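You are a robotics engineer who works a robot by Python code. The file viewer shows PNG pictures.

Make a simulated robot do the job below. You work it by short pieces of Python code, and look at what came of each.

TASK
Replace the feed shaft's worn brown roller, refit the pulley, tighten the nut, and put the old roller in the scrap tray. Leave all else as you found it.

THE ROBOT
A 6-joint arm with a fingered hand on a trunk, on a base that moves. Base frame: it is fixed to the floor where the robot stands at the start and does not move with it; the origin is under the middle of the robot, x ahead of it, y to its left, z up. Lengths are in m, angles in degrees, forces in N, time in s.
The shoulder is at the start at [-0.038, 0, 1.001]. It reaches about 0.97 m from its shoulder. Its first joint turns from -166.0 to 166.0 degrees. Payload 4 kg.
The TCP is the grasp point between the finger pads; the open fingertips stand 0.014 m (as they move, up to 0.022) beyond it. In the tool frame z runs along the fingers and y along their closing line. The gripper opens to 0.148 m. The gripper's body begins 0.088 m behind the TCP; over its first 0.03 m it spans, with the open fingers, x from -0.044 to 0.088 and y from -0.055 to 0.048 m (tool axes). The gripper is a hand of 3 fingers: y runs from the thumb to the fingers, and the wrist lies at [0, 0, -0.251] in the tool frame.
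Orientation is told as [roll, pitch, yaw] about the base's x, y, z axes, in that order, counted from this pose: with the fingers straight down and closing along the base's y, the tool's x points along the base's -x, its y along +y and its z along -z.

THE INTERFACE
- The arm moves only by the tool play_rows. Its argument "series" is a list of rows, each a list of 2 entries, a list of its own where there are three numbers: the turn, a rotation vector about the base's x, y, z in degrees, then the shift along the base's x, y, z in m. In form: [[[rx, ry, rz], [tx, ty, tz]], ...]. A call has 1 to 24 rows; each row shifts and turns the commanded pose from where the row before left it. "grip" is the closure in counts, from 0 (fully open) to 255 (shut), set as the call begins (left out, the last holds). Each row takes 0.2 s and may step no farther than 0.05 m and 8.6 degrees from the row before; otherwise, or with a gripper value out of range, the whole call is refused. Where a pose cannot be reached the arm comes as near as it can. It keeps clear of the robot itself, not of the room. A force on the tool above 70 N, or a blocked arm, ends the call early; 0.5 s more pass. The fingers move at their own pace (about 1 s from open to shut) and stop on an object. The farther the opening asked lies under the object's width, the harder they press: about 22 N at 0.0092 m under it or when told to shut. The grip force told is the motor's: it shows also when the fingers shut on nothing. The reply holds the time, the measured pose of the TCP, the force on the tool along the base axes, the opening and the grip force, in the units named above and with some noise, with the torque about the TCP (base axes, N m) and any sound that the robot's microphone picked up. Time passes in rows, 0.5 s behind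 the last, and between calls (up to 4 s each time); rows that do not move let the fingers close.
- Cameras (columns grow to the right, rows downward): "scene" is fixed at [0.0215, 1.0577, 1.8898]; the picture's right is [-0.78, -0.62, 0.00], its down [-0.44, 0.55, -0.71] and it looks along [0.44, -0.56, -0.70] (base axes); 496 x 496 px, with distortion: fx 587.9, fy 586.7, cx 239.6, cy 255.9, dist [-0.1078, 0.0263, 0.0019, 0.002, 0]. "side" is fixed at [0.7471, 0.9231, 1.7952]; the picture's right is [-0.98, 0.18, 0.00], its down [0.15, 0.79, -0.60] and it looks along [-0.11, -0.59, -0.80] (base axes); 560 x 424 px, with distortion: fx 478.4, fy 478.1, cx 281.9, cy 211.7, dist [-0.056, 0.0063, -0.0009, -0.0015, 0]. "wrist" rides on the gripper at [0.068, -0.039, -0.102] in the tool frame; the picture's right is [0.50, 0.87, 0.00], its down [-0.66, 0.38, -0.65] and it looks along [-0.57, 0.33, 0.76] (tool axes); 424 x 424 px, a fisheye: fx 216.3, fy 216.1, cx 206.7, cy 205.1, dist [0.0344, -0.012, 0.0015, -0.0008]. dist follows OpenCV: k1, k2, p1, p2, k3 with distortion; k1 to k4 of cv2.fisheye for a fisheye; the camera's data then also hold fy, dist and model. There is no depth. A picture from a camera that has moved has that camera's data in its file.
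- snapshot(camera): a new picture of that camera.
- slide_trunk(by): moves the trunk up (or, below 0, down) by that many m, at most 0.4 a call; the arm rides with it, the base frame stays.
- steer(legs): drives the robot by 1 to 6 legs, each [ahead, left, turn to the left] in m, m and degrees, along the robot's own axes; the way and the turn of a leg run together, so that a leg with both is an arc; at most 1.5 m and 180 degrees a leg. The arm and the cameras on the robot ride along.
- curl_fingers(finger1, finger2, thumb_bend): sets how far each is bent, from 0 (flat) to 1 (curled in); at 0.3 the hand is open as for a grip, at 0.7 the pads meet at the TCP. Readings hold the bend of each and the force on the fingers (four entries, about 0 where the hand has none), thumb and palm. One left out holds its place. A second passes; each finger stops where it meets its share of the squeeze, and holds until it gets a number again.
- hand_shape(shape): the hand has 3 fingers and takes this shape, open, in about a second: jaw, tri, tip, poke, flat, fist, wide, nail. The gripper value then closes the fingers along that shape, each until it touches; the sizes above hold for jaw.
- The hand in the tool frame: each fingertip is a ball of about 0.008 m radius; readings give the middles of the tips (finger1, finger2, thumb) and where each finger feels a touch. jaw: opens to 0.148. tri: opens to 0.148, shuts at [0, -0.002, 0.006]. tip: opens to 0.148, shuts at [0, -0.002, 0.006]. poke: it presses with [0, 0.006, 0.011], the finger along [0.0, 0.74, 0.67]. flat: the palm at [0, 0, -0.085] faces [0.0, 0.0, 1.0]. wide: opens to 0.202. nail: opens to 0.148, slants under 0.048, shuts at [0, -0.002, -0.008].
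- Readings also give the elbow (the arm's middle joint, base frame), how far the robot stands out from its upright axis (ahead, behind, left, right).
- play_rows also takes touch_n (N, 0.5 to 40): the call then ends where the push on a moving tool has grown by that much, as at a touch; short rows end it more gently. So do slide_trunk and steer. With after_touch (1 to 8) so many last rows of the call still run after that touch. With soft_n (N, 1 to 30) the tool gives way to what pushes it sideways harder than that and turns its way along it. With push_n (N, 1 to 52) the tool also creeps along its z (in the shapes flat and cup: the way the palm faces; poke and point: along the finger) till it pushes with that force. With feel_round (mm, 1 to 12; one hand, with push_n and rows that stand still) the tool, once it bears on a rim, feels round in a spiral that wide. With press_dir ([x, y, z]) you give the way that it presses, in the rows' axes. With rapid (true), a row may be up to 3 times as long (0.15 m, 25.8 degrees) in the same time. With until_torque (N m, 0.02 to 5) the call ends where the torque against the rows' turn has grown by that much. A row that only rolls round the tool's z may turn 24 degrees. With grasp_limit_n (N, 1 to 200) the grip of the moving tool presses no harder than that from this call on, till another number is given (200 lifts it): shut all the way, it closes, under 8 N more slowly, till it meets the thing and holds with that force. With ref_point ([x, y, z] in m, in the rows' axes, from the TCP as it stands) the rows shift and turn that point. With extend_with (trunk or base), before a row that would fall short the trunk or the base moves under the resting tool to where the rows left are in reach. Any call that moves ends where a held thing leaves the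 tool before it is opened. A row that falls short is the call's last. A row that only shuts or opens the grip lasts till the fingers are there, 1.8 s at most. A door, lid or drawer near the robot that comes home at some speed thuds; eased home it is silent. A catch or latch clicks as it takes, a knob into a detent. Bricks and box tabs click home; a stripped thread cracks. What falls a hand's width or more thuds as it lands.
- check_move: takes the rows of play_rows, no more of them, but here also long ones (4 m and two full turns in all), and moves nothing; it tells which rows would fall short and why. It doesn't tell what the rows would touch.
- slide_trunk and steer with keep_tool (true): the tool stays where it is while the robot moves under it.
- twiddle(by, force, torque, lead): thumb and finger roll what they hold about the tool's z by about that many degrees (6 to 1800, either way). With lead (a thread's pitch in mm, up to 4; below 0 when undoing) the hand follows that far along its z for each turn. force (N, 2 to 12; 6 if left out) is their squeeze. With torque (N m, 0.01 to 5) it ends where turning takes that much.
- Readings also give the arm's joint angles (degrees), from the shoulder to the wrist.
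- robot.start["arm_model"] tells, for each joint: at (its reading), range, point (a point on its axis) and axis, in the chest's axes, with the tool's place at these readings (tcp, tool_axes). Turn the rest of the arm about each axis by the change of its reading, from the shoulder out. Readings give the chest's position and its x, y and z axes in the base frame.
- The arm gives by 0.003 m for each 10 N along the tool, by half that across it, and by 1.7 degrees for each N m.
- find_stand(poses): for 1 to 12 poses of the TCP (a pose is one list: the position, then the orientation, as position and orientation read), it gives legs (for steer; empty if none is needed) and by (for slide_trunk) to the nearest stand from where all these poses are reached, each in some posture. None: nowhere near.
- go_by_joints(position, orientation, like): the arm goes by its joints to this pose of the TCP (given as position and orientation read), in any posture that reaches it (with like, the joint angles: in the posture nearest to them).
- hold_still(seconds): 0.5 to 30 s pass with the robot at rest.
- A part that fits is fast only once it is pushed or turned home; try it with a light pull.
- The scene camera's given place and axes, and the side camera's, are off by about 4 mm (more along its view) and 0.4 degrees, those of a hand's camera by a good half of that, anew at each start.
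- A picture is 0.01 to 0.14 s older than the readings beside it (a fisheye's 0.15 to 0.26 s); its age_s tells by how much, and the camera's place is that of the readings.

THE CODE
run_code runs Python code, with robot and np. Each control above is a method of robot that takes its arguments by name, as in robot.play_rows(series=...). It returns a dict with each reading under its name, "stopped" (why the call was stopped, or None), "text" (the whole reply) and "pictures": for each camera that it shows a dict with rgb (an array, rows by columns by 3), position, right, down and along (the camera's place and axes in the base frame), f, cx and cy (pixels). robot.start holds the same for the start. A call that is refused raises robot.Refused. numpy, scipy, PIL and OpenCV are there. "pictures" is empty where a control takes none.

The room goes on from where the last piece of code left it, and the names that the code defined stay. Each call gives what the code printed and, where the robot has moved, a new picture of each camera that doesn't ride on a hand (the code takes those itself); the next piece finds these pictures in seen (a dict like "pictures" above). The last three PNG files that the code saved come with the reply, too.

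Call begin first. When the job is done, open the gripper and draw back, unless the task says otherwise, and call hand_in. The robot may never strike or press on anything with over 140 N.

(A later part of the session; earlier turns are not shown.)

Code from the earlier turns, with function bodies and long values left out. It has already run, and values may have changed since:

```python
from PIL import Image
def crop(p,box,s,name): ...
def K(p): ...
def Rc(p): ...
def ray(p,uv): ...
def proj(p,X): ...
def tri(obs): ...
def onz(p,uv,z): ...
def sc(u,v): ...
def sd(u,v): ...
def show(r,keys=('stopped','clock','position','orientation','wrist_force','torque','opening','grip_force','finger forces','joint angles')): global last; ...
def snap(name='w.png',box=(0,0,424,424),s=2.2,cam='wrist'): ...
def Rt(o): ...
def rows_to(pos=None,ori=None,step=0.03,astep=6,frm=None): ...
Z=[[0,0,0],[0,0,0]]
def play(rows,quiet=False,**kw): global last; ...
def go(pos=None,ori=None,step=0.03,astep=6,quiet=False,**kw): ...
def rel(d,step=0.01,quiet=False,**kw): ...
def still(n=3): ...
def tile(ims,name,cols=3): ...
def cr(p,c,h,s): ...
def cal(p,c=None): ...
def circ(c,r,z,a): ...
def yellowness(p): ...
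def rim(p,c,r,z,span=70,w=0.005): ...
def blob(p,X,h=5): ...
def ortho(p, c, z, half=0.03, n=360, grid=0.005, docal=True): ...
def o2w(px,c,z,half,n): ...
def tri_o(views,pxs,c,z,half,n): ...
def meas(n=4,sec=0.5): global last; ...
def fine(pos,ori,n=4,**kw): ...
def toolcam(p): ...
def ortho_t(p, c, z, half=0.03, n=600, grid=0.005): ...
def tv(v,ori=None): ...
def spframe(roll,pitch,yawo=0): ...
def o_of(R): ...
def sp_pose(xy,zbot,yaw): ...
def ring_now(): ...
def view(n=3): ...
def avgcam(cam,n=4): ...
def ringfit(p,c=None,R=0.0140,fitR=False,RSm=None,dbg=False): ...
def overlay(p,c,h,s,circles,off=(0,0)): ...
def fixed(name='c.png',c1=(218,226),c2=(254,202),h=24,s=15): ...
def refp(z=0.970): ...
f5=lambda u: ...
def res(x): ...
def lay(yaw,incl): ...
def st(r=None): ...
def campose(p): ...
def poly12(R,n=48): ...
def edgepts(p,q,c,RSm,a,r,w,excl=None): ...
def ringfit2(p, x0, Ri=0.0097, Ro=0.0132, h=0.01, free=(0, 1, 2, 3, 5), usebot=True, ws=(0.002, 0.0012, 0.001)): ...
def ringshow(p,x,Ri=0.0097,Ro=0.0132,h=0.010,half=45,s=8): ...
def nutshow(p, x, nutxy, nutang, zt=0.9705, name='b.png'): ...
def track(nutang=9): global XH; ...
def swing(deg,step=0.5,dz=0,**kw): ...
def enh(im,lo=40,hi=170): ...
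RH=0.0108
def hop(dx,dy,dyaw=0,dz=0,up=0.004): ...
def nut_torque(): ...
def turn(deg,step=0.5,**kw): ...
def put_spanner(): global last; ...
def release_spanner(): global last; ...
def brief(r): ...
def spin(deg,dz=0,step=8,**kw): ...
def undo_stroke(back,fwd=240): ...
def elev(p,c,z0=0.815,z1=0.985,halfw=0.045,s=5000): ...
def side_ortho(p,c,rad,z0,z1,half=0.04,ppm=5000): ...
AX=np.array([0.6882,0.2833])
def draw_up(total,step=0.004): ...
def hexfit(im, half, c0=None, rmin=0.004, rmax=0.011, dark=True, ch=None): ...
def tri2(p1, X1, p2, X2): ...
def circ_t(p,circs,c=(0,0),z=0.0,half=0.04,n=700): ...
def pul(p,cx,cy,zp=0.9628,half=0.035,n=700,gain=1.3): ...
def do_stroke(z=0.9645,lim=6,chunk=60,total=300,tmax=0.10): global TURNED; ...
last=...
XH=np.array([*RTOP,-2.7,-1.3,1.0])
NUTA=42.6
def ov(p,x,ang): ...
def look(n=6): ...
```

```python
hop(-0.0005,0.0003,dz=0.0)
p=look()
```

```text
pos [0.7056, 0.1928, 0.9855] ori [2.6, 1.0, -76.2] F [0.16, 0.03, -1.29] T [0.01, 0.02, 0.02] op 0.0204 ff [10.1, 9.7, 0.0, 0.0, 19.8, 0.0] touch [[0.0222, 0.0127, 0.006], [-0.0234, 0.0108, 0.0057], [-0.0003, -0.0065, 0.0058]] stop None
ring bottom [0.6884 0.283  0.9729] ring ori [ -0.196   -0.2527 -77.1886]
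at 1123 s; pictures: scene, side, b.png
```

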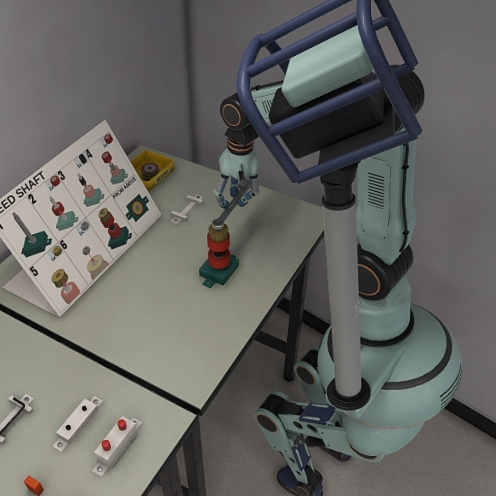

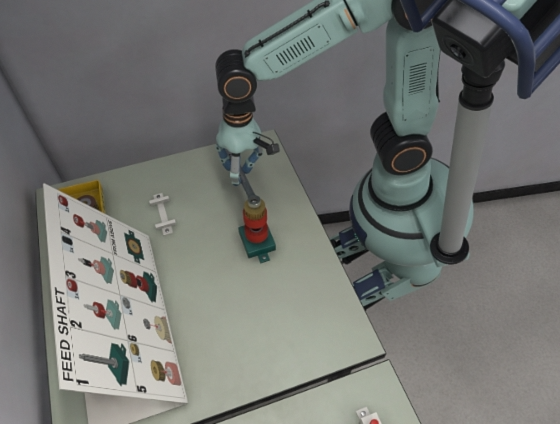

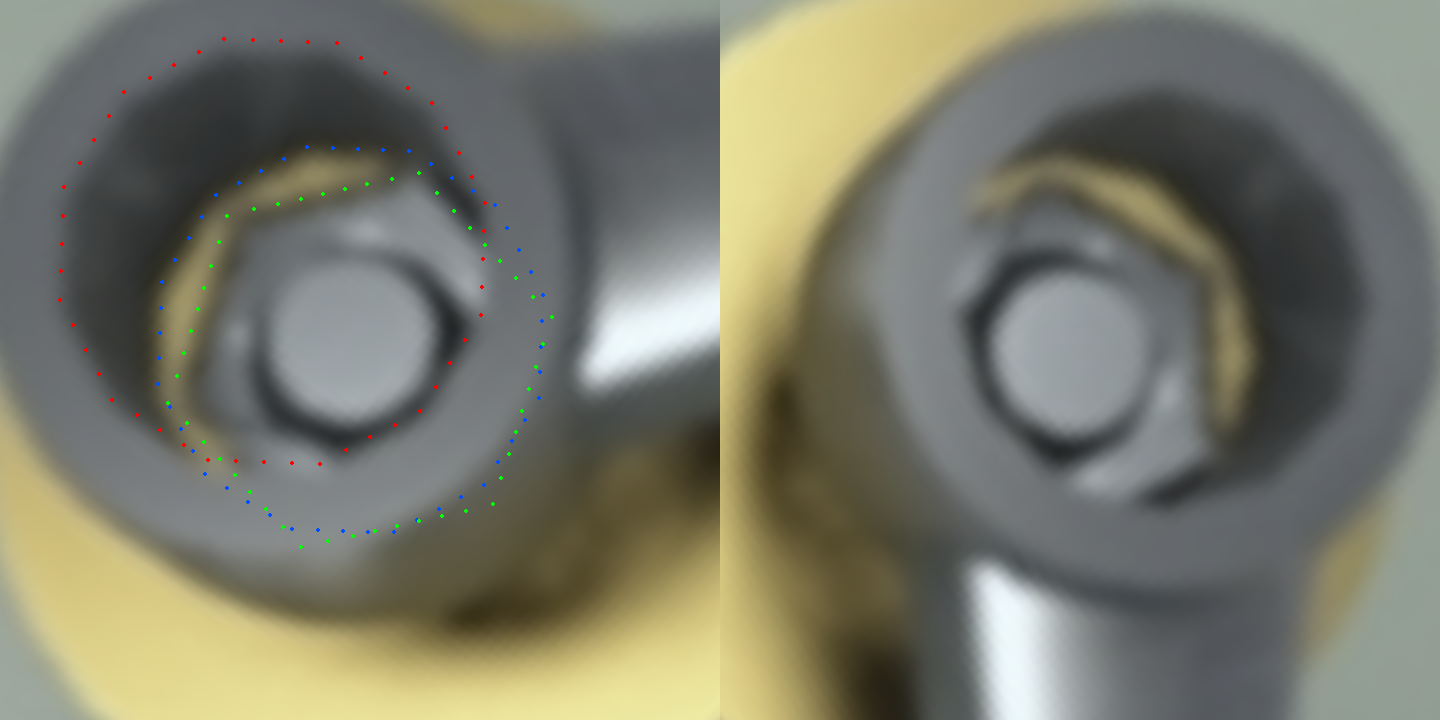

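```python
r=rel([0,0,-0.0015],step=0.0005,quiet=True); still(4); st()
pa=view(5)
r=rel([0,0,-0.0018],step=0.0005,quiet=True); still(4); st()
pb=view(5)
tile([ortho_t(q,(0.091,0.005),0.016,half=0.018,n=720,grid=0) for q in (pa,pb)],'b.png',2)
for q in (p,pa,pb): print(ringfit2(q,XH,h=RH,free=(0,1,2),usebot=False,ws=(0.003,0.002,0.001)))
```

```text
pos [0.7063, 0.1934, 0.9846] ori [2.6, 1.0, -76.2] F [0.0, -0.1, -1.25] T [0.04, 0.01, -0.01] op 0.0204 ff [10.1, 9.7, 0.0, 0.0, 19.8, 0.0] touch [[0.0222, 0.0122, 0.006], [-0.0226, 0.0105, 0.006], [0.0003, -0.0056, 0.0059]] stop None
pos [0.7047, 0.1936, 0.9821] ori [2.6, 1.0, -76.2] F [0.19, 0.03, -1.33] T [0.02, 0.06, 0.02] op 0.0204 ff [10.2, 9.7, 0.1, 0.0, 19.9, 0.0] touch [[0.0209, 0.0117, 0.0058], [-0.0232, 0.0103, 0.0062], [0.0, -0.0062, 0.0059]] stop None
(array([ 0.092 ,  0.0051,  0.0063, -2.7   , -1.3   ,  1.    ]), [38, 20], 0.4)
(array([ 0.092 ,  0.0052,  0.0064, -2.7   , -1.3   ,  1.    ]), [44, 20], 0.37)
(array([ 0.0919,  0.005 ,  0.006 , -2.7   , -1.3   ,  1.    ]), [43, 20], 0.35)
at 1126 s; pictures: scene, side, b.png
```

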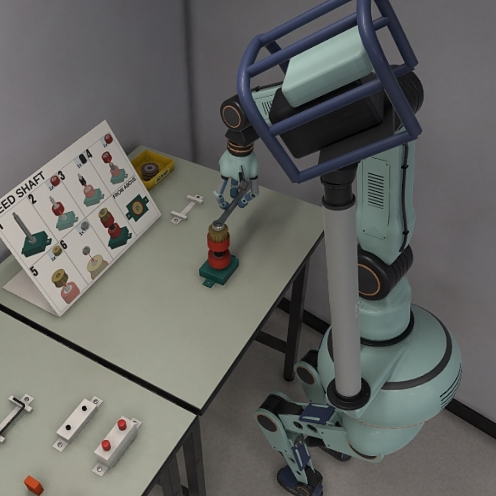

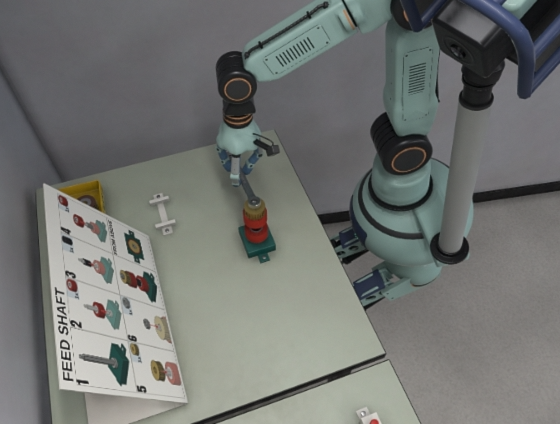

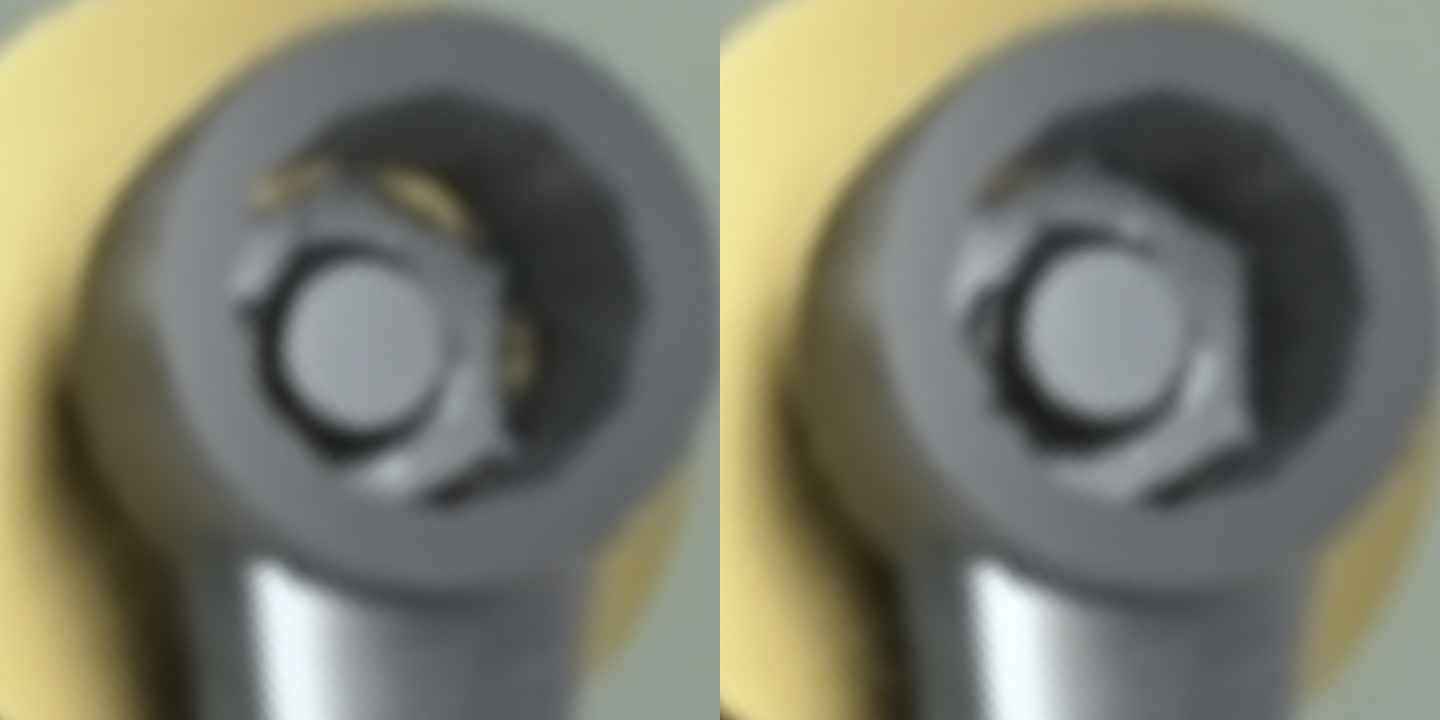

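```python
r=rel([0,0,-0.002],step=0.0005,quiet=True); still(4); st()
pa=view(5)
xa=ringfit2(pa,XH,h=RH,free=(0,1,2),usebot=False,ws=(0.003,0.002,0.001)); print(xa)
pb=pa
if xa[0][2]>0.0045:
    r=rel([0,0,-0.0025],step=0.0005,quiet=True); still(4); st()
    pb=view(5); print(ringfit2(pb,XH,h=RH,free=(0,1,2),usebot=False,ws=(0.003,0.002,0.001)))
tile([ortho_t(q,(0.091,0.005),0.016,half=0.018,n=720,grid=0) for q in (pa,pb)],'b.png',2)
fixed()
```

```text
pos [0.7059, 0.1919, 0.9798] ori [2.6, 1.0, -76.2] F [0.25, 0.13, -0.69] T [0.01, -0.01, -0.01] op 0.0204 ff [10.3, 9.8, 0.0, 0.0, 19.9, 0.1] touch [[0.0213, 0.0118, 0.0072], [-0.0223, 0.0108, 0.0062], [0.0, -0.0064, 0.0066]] stop None
(array([ 0.092 ,  0.0054,  0.0059, -2.7   , -1.3   ,  1.    ]), [42, 20], 0.61)
pos [0.7059, 0.1928, 0.9776] ori [2.6, 1.0, -76.2] F [-0.05, -0.03, -1.45] T [0.02, 0.03, -0.01] op 0.0201 ff [10.4, 9.6, 0.0, 0.1, 20.0, 0.0] touch [[0.0207, 0.0117, 0.006], [-0.0233, 0.0108, 0.0059], [-0.0001, -0.0072, 0.0067]] stop None
(array([ 0.0943,  0.0094,  0.0137, -2.7   , -1.3   ,  1.    ]), [43, 16], 1.74)
at 1130 s; pictures: scene, side, b.png, c.png
```

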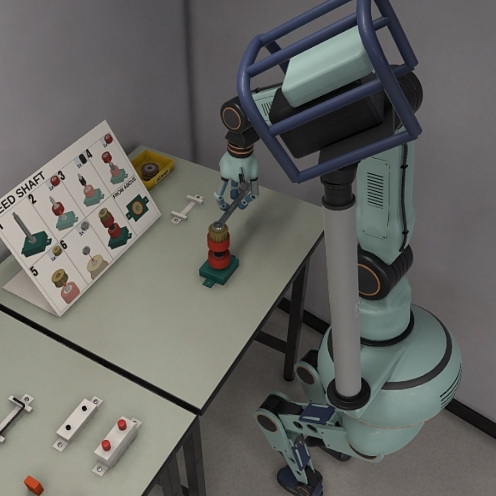

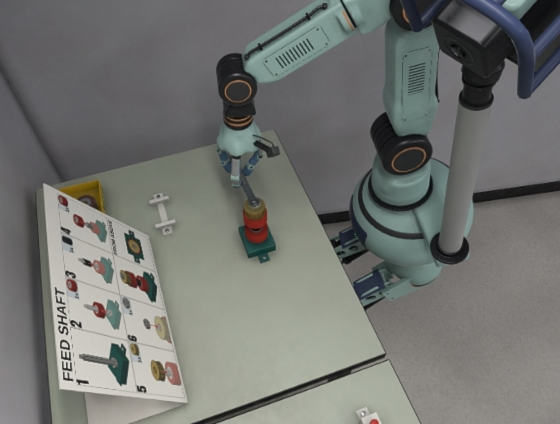

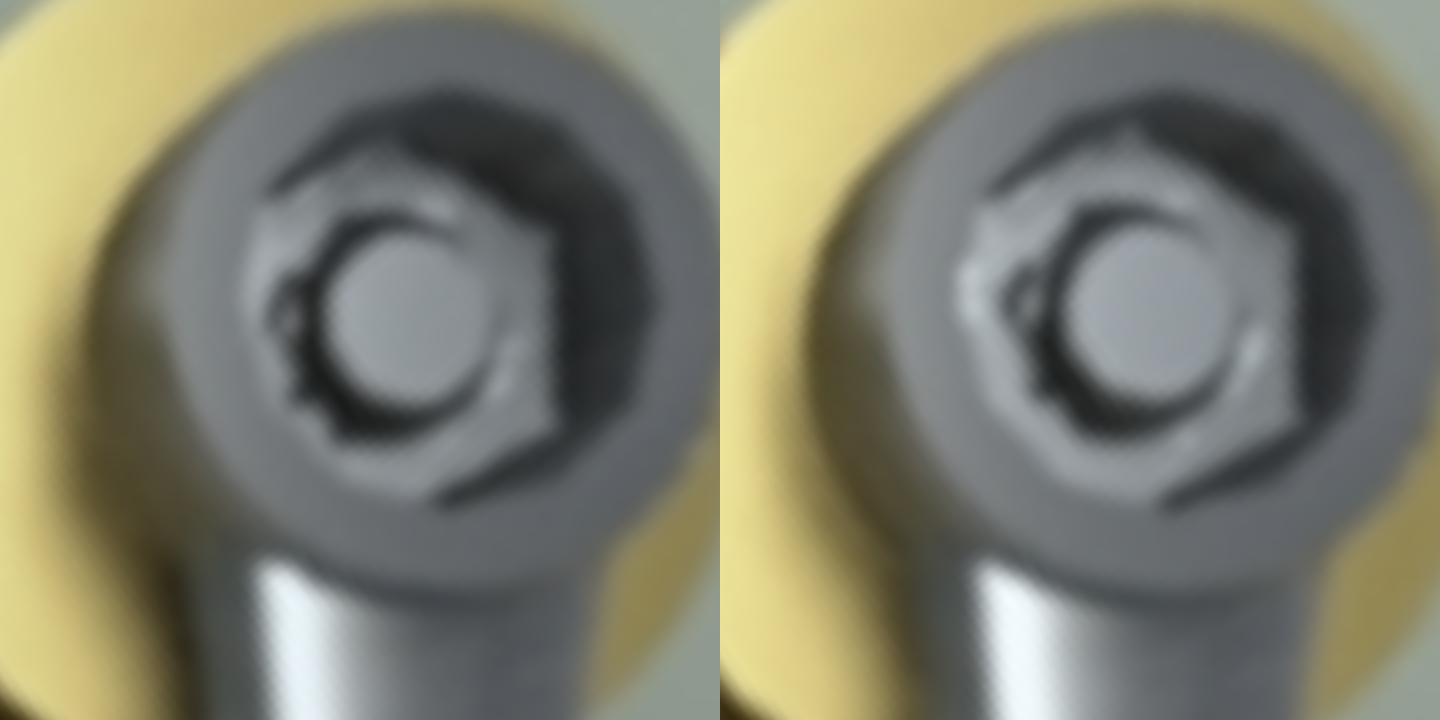

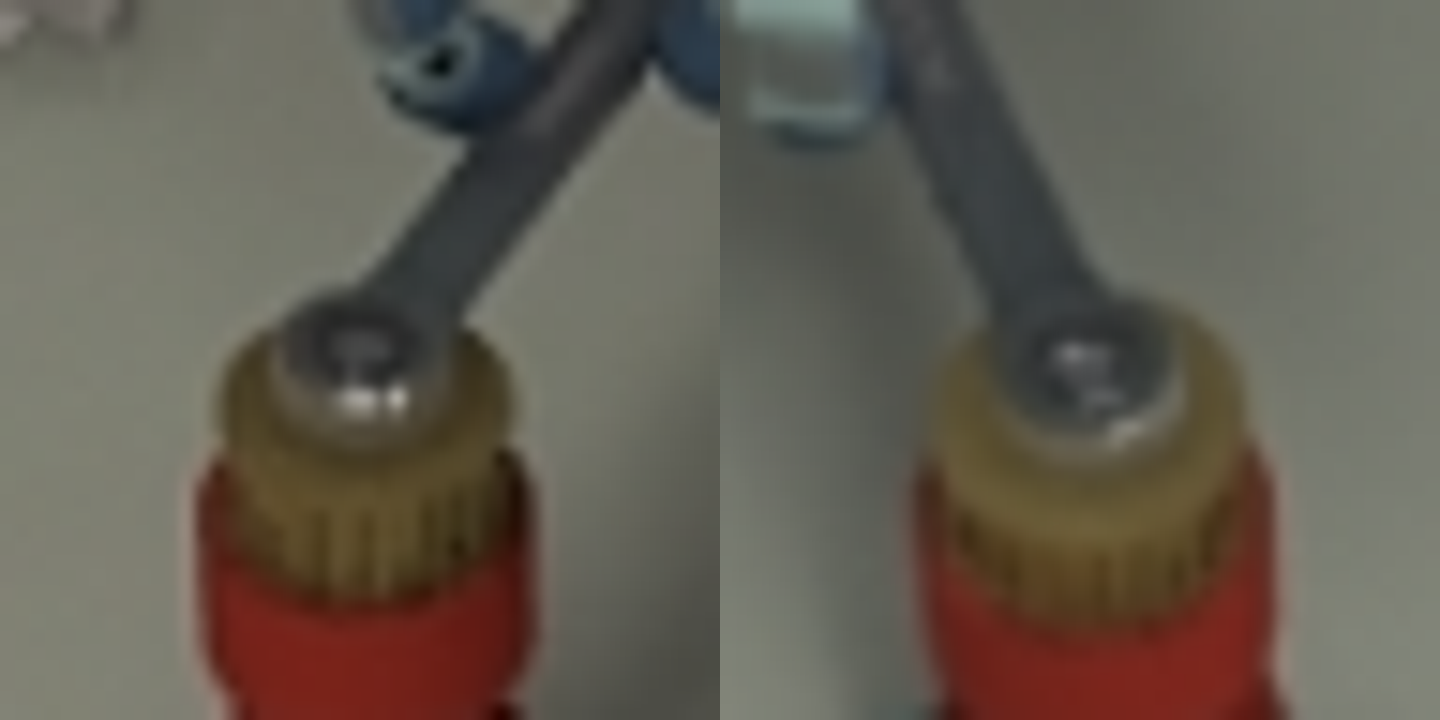

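```python
PIV=np.array([0.0919,0.0054,0.006])
LOG=[]
for k in range(6):
    r=turn(-3); still(3); T=nut_torque(); LOG.append((last['orientation'][2],T[0])); print('   ',T,last['position'],last['orientation'])
    if abs(T[0])>0.55 or r['stopped']: break
pb=view(5)
ortho_t(pb,(0.091,0.005),0.016,half=0.018,n=720,grid=0).save('b.png')
```

```text
yaw -78.8 Tnut (np.float64(-0.01), 'radial', np.float64(0.05), 'Fz', np.float64(-1.06)) Tz [0.0, -0.01, -0.01] ff [10.3, 9.9, 0.0, 0.0, 20.2, 0.0] touch [[0.0201, 0.0126, 0.0057], [-0.0227, 0.0114, 0.0065], [-0.0009, -0.0072, 0.006]] None
    (np.float64(0.02), 'radial', np.float64(0.03), 'Fz', np.float64(-1.09)) [0.7008, 0.192, 0.9757] [2.6, 1.2, -78.8]
yaw -81.8 Tnut (np.float64(0.11), 'radial', np.float64(1.32), 'Fz', np.float64(-1.89)) Tz [0.03, 0.0, -0.01] ff [10.1, 10.7, 0.1, 0.0, 19.5, 0.0] touch [[0.0205, 0.0109, 0.0063], [-0.0225, 0.0112, 0.0054], [-0.0005, -0.0068, 0.0055]] None
    (np.float64(0.13), 'radial', np.float64(1.56), 'Fz', np.float64(-1.62)) [0.6976, 0.1914, 0.9765] [2.5, 1.3, -81.8]
yaw -84.8 Tnut (np.float64(0.23), 'radial', np.float64(0.63), 'Fz', np.float64(-2.04)) Tz [0.01, -0.03, 0.02] ff [10.5, 10.9, 0.0, 0.0, 19.1, 0.0] touch [[0.0213, 0.0111, 0.0059], [-0.0232, 0.0109, 0.0061], [-0.0006, -0.006, 0.006]] None
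    (np.float64(0.22), 'radial', np.float64(0.97), 'Fz', np.float64(-1.85)) [0.6917, 0.1909, 0.9766] [2.6, 1.4, -84.8]
yaw -87.9 Tnut (np.float64(0.35), 'radial', np.float64(0.6), 'Fz', np.float64(-2.38)) Tz [0.02, 0.0, 0.01] ff [10.7, 11.1, 0.0, 0.1, 18.4, 0.1] touch [[0.0208, 0.0121, 0.006], [-0.0221, 0.0111, 0.0059], [-0.0002, -0.0059, 0.0053]] None
    (np.float64(0.32), 'radial', np.float64(0.72), 'Fz', np.float64(-2.79)) [0.6864, 0.1909, 0.9766] [2.5, 1.0, -87.9]
yaw -90.9 Tnut (np.float64(0.45), 'radial', np.float64(0.55), 'Fz', np.float64(-2.67)) Tz [0.0, -0.03, 0.07] ff [10.6, 11.3, 0.0, 0.0, 17.6, 0.0] touch [[0.0207, 0.0119, 0.0057], [-0.0221, 0.0111, 0.006], [0.0, -0.0066, 0.0058]] None
    (np.float64(0.36), 'radial', np.float64(0.23), 'Fz', np.float64(-2.88)) [0.6818, 0.1917, 0.9762] [2.8, 1.2, -90.9]
yaw -94.0 Tnut (np.float64(0.55), 'radial', np.float64(1.16), 'Fz', np.float64(-2.91)) Tz [-0.01, 0.02, 0.06] ff [10.2, 11.7, 0.0, 0.0, 16.9, 0.0] touch [[0.0205, 0.0109, 0.0049], [-0.0227, 0.0121, 0.0065], [0.0, -0.0068, 0.0062]] None
    (np.float64(0.5), 'radial', np.float64(1.47), 'Fz', np.float64(-2.95)) [0.6783, 0.1913, 0.9777] [2.7, 1.3, -94.0]
at 1146 s; pictures: scene, side, b.png
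```

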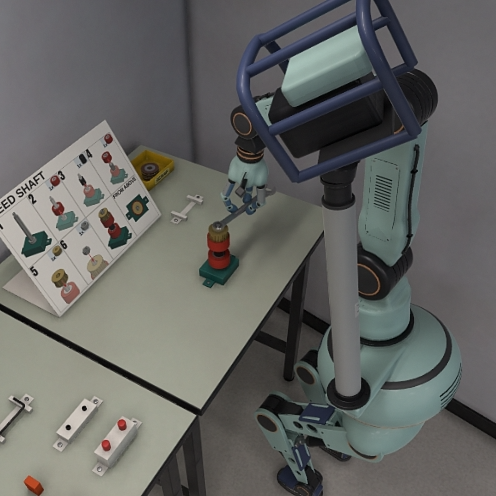

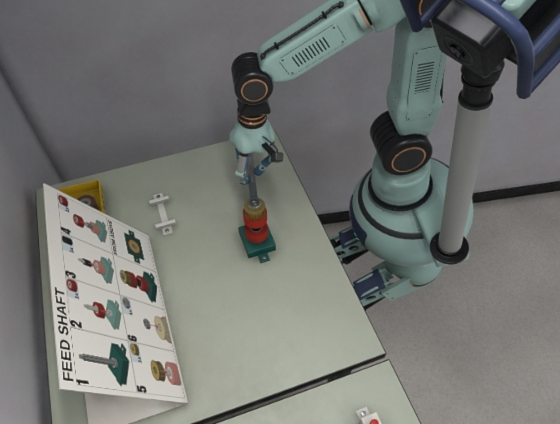

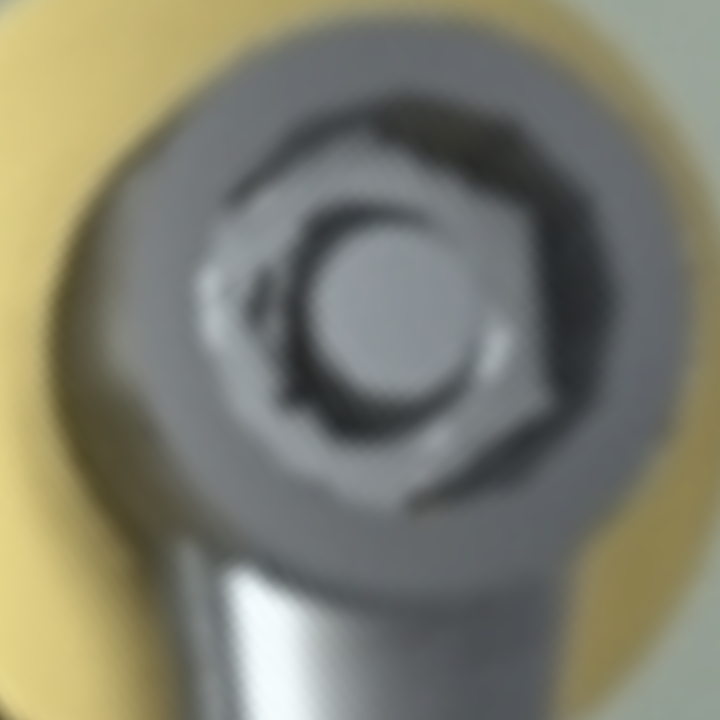

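```python
rel([0,0,-0.0005],quiet=True)
for k in range(8):
    r=turn(-2.5); T1=nut_torque()[0]; still(3); T=nut_torque(); LOG.append((last['orientation'][2],T[0])); print('   ',T,last['position'],last['orientation'])
    if (T1+T[0])/2>0.85 or r['stopped']: break
pb=view(5)
tile([ortho_t(pb,(0.091,0.005),0.016,half=0.018,n=600,grid=0),ortho_t(pb,(0.0,0),0.004,half=0.11,n=600,grid=0.01)],'b.png',2)
```

```text
yaw -96.6 Tnut (np.float64(0.6), 'radial', np.float64(0.21), 'Fz', np.float64(-2.21)) Tz [0.0, -0.05, 0.07] ff [10.5, 11.4, 0.0, 0.1, 16.3, 0.0] touch [[0.0217, 0.0107, 0.0055], [-0.0217, 0.012, 0.007], [-0.0004, -0.0059, 0.0049]] None
    (np.float64(0.62), 'radial', np.float64(0.02), 'Fz', np.float64(-1.86)) [0.6745, 0.1924, 0.9755] [2.8, 1.2, -96.6]
yaw -98.8 Tnut (np.float64(0.62), 'radial', np.float64(1.53), 'Fz', np.float64(-2.29)) Tz [-0.01, -0.02, 0.03] ff [10.5, 11.9, 0.0, 0.0, 16.3, 0.0] touch [[0.0214, 0.0118, 0.0062], [-0.0223, 0.012, 0.0058], [0.0001, -0.0058, 0.0049]] None
    (np.float64(0.68), 'radial', np.float64(1.67), 'Fz', np.float64(-1.98)) [0.6713, 0.192, 0.9753] [2.8, 1.4, -98.8]
yaw -101.4 Tnut (np.float64(0.71), 'radial', np.float64(0.33), 'Fz', np.float64(-1.89)) Tz [0.03, -0.05, 0.06] ff [10.7, 12.1, 0.1, 0.1, 16.2, 0.1] touch [[0.0214, 0.012, 0.0058], [-0.0219, 0.0121, 0.0055], [0.0001, -0.0057, 0.0047]] None
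    (np.float64(0.68), 'radial', np.float64(0.16), 'Fz', np.float64(-1.8)) [0.6674, 0.1921, 0.9752] [2.6, 1.3, -101.4]
yaw -103.8 Tnut (np.float64(0.83), 'radial', np.float64(1.96), 'Fz', np.float64(-3.0)) Tz [0.0, -0.03, 0.08] ff [11.2, 12.2, 0.1, 0.1, 15.6, 0.0] touch [[0.0212, 0.0122, 0.006], [-0.022, 0.0129, 0.0061], [0.0, -0.0058, 0.0046]] None
    (np.float64(0.79), 'radial', np.float64(2.3), 'Fz', np.float64(-2.87)) [0.664, 0.1939, 0.9764] [2.8, 0.9, -103.8]
yaw -106.3 Tnut (np.float64(0.85), 'radial', np.float64(2.06), 'Fz', np.float64(-1.95)) Tz [0.0, -0.06, 0.1] ff [10.9, 12.5, 0.0, 0.0, 15.7, 0.0] touch [[0.0204, 0.0118, 0.007], [-0.0216, 0.0137, 0.006], [0.0, -0.0065, 0.0046]] None
    (np.float64(0.79), 'radial', np.float64(1.47), 'Fz', np.float64(-2.44)) [0.6603, 0.1956, 0.9758] [2.8, 1.0, -106.3]
yaw -108.8 Tnut (np.float64(0.74), 'radial', np.float64(1.03), 'Fz', np.float64(-3.0)) Tz [-0.01, -0.01, 0.03] ff [11.4, 12.1, 0.0, 0.1, 15.5, 0.0] touch [[0.0209, 0.0124, 0.0064], [-0.0226, 0.0135, 0.006], [0.0, -0.0056, 0.0043]] None
    (np.float64(0.77), 'radial', np.float64(1.04), 'Fz', np.float64(-2.93)) [0.6561, 0.197, 0.9756] [3.0, 1.1, -108.8]
yaw -111.2 Tnut (np.float64(0.79), 'radial', np.float64(-0.11), 'Fz', np.float64(4.88)) Tz [0.03, -0.23, 0.06] ff [11.4, 9.6, 0.1, 0.1, 0.0, 0.1] touch [[0.0217, 0.0127, 0.0118], [-0.0219, 0.015, 0.0121], None] None
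    (np.float64(1.24), 'radial', np.float64(-2.31), 'Fz', np.float64(7.83)) [0.6559, 0.1994, 0.9812] [3.4, 1.7, -111.4]
at 1164 s; pictures: scene, side, b.png
```

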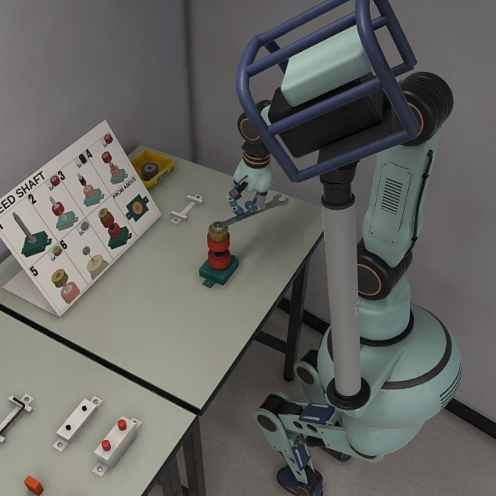

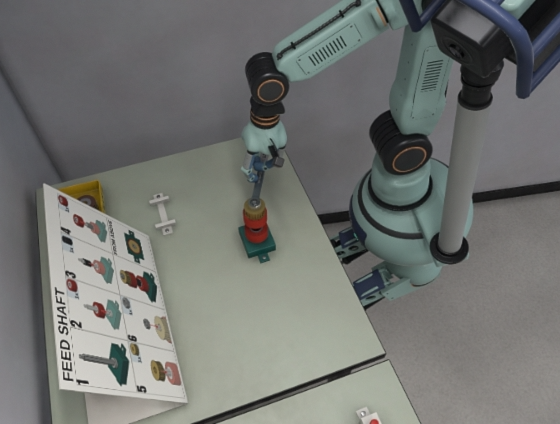

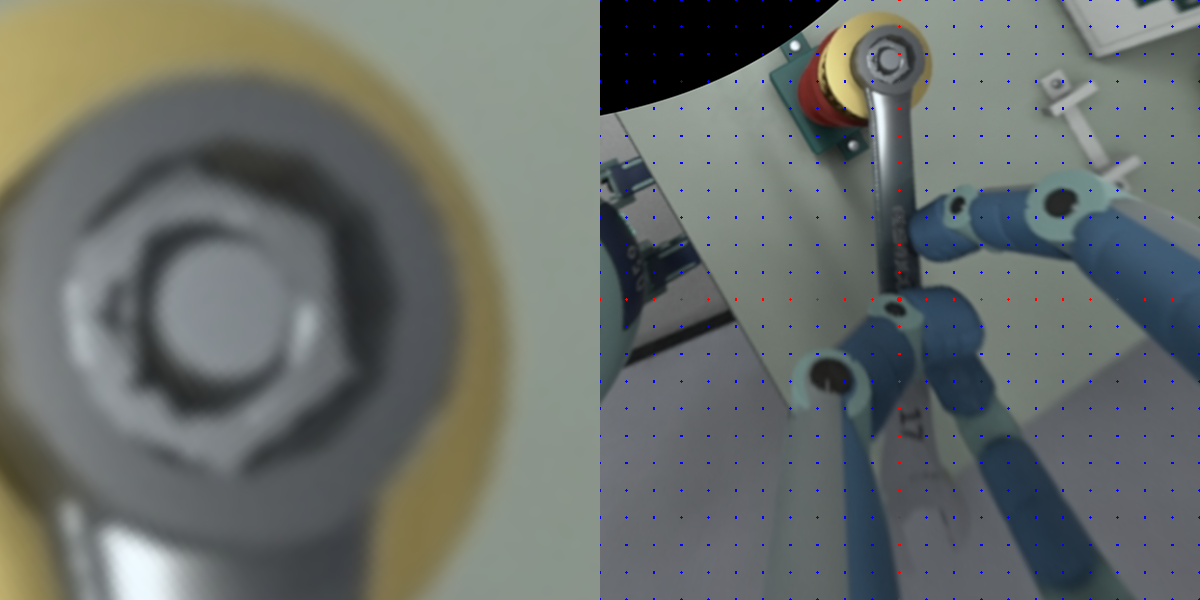

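```python
print(last['text'])
p=view(5); PX=p
Image.fromarray(p['rgb']).resize((848,848),Image.BICUBIC).save('a.png')
fixed(c1=(250,212),c2=(258,185),h=45,s=8)
```

```text
clock: 1163.6
position: [0.6559, 0.1994, 0.9812]
orientation: [3.4, 1.7, -111.4]
wrist_force: [14.2, -3.9, 8.2]
mean force: [13.45, -2.7, 7.83]
torque: [0.12, -0.36, 0.02]
opening: 0.0119
grip_force: 13.5
shape: fingers
bend: [0.6, 0.6, 0.9]
finger forces: [16.0, 11.2, 0.0, 0.0, 0.0, 0.1]
fingertips: [[0.021, 0.0138, 0.0077], [-0.0201, 0.0163, 0.0058], [0.0001, 0.0146, -0.0104]]
touch: [[0.0214, 0.0109, 0.012], [-0.0224, 0.0144, 0.0148], -]
joint angles: [-1.9, -17.7, 0.0, 127.6, -0.2, 55.0, 23.3]
elbow: [0.3222, 0.1884, 1.3789]
joints allow a turn about the tool's z of: [140.0, -190.0]
trunk travel left (down, up): [-0.15, 0.167]
robot x, y, heading: [0.3657, 0.1922, -0.0]
stands out: [0.346, 0.315, 0.372, 0.26]
chest position: [0.2974, 0.1894, 1.0061]
chest axes: [[0.9804, -0.0009, -0.1972], [0.001, 1.0, 0.0003], [0.1972, -0.0005, 0.9804]]
at 1164 s; pictures: a.png, c.png
```

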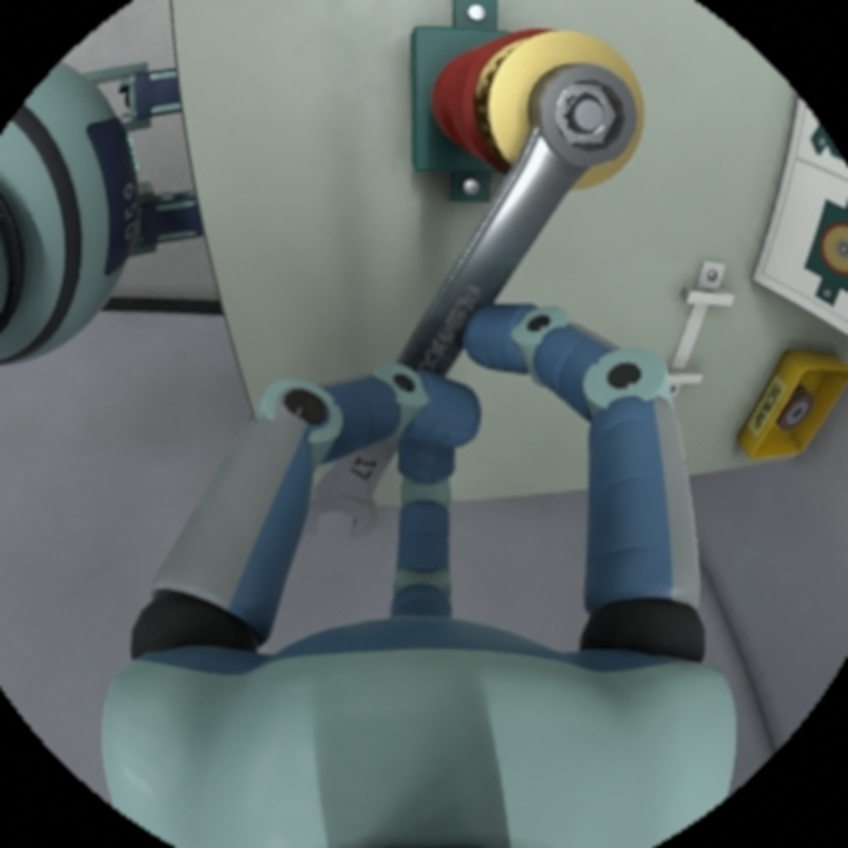

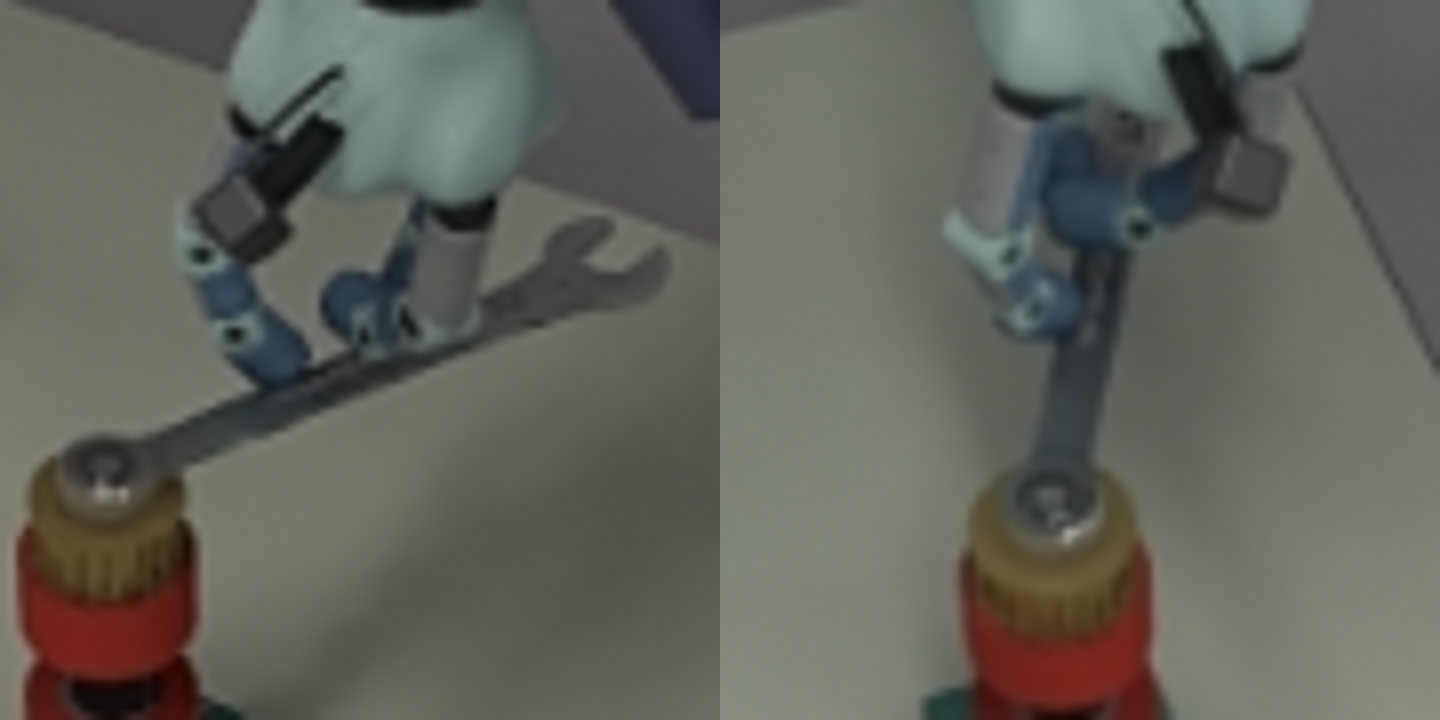

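```python
for k in range(4):
    ref=(np.array([*AX,0.97])-np.array(last['position'])).tolist()
    play([[[0,0,0.25],[0,0,0.0004]]]*4+[Z]*4,ref_point=ref,quiet=True); st()
    if np.linalg.norm(last['mean force'])<1.5: break
p=view(5); PX=p
Image.fromarray(p['rgb']).resize((848,848),Image.BICUBIC).save('a.png')
fixed(c1=(250,212),c2=(258,185),h=45,s=8)
```

```text
pos [0.6575, 0.198, 0.9815] ori [3.3, 1.7, -110.4] F [12.23, -2.76, 5.7] T [0.09, -0.26, -0.02] op 0.0119 ff [14.6, 10.0, 0.1, 0.1, 0.0, 0.0] touch [[0.0212, 0.0097, 0.0132], [-0.0219, 0.0124, 0.0133], None] stop None
pos [0.6587, 0.198, 0.9807] ori [3.3, 1.5, -109.5] F [11.19, -2.6, 1.29] T [0.05, -0.22, -0.04] op 0.012 ff [13.2, 9.5, 0.1, 0.0, 0.0, 0.1] touch [[0.0219, 0.0101, 0.0129], [-0.0233, 0.0112, 0.0129], None] stop None
pos [0.6591, 0.1978, 0.9812] ori [3.5, 1.5, -108.7] F [10.26, -2.38, -0.45] T [0.05, -0.16, -0.03] op 0.012 ff [11.9, 9.0, 0.1, 0.0, 0.0, 0.0] touch [[0.0216, 0.0092, 0.0134], [-0.0239, 0.0098, 0.0139], None] stop None
pos [0.6584, 0.1982, 0.9836] ori [3.2, 1.3, -107.8] F [9.03, -2.49, -2.58] T [0.05, -0.14, -0.11] op 0.0121 ff [10.6, 7.8, 0.0, 0.0, 0.0, 0.1] touch [[0.0216, 0.0088, 0.0136], [-0.0234, 0.0095, 0.0142], None] stop None
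at 1170 s; pictures: scene, side, a.png, c.png
```

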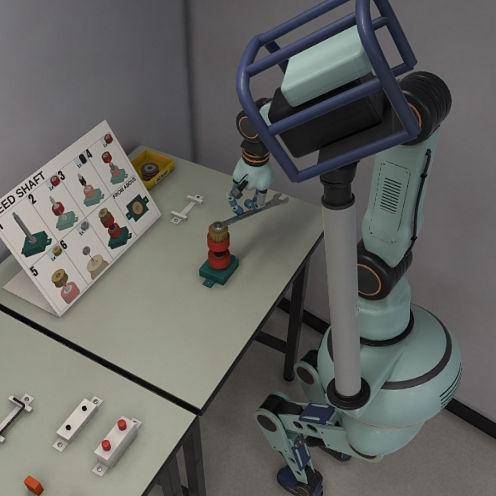

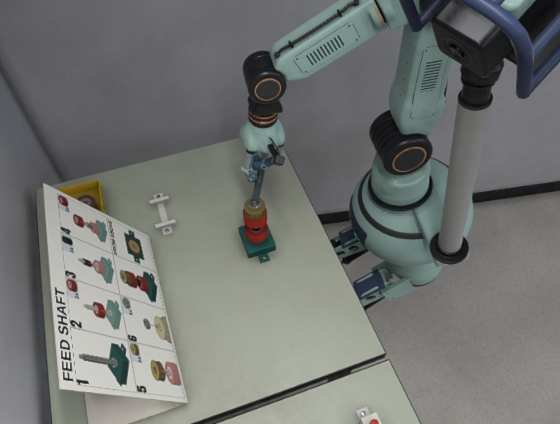

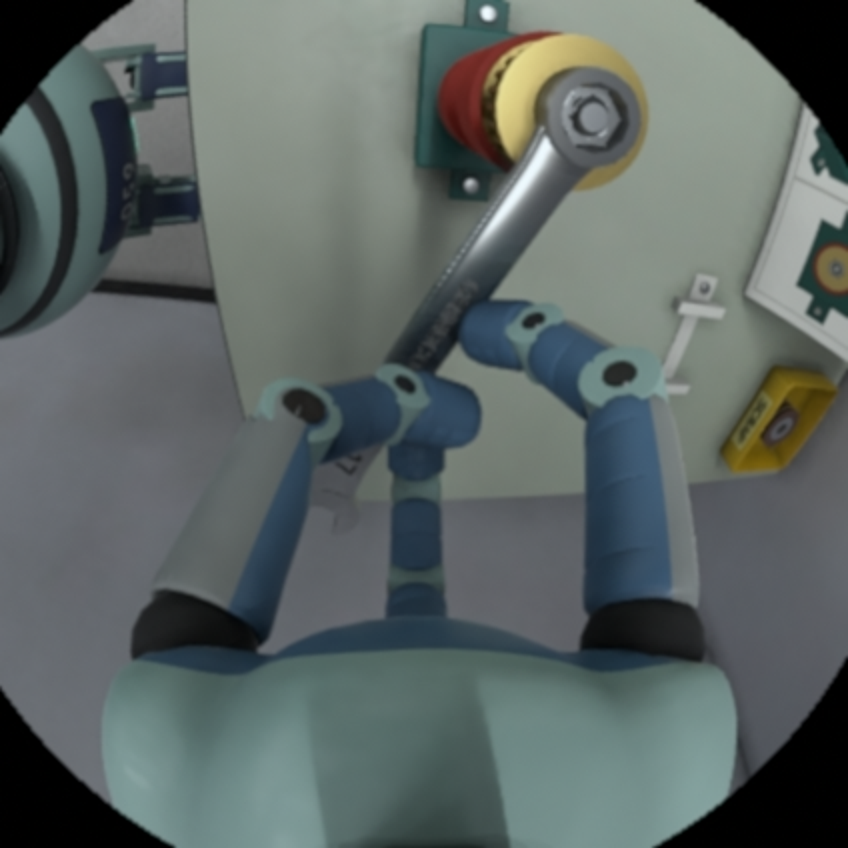

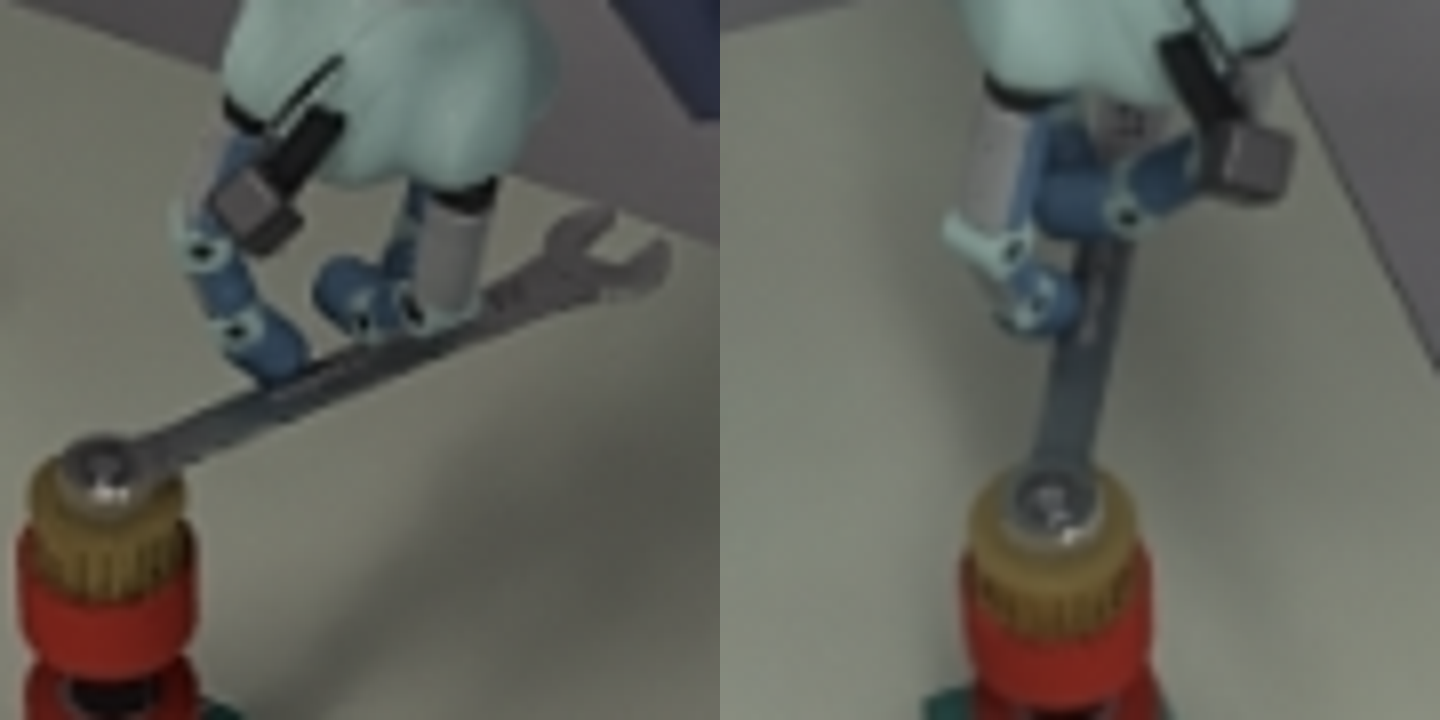

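```python
for k in range(10):
    ref=(np.array([*AX,0.97])-np.array(last['position'])).tolist()
    dz=float(np.clip((last['mean force'][2]-0.3)*0.0004,-0.001,0.0005))
    play([[[0,0,0.3],[0,0,dz/4]]]*4+[Z]*4,ref_point=ref,quiet=True); st()
    if np.linalg.norm(last['mean force'][:2])<2.0: break
print(last['fingertips'])
p=view(5); PX=p
Image.fromarray(p['rgb']).resize((848,848),Image.BICUBIC).save('a.png')
fixed(c1=(250,212),c2=(258,185),h=45,s=8)
```

```text
pos [0.6584, 0.1983, 0.9836] ori [2.5, 1.3, -106.6] F [3.48, -0.6, 0.52] T [0.03, -0.08, -0.07] op 0.0111 ff [4.6, 0.1, 0.0, 0.0, 0.0, 0.0] touch [[0.0202, 0.0095, 0.0157], None, None] stop None
pos [0.6595, 0.1956, 0.9821] ori [2.8, 1.3, -105.3] F [0.26, 0.1, -0.25] T [0.03, 0.04, -0.01] op 0.0136 ff [0.1, 0.0, 0.0, 0.0, 0.1, 0.0] touch None stop None
[[0.024, 0.0128, 0.0061], [-0.0238, 0.0142, 0.0057], [0.0001, 0.0146, -0.0104]]
at 1174 s; pictures: scene, side, a.png, c.png
```

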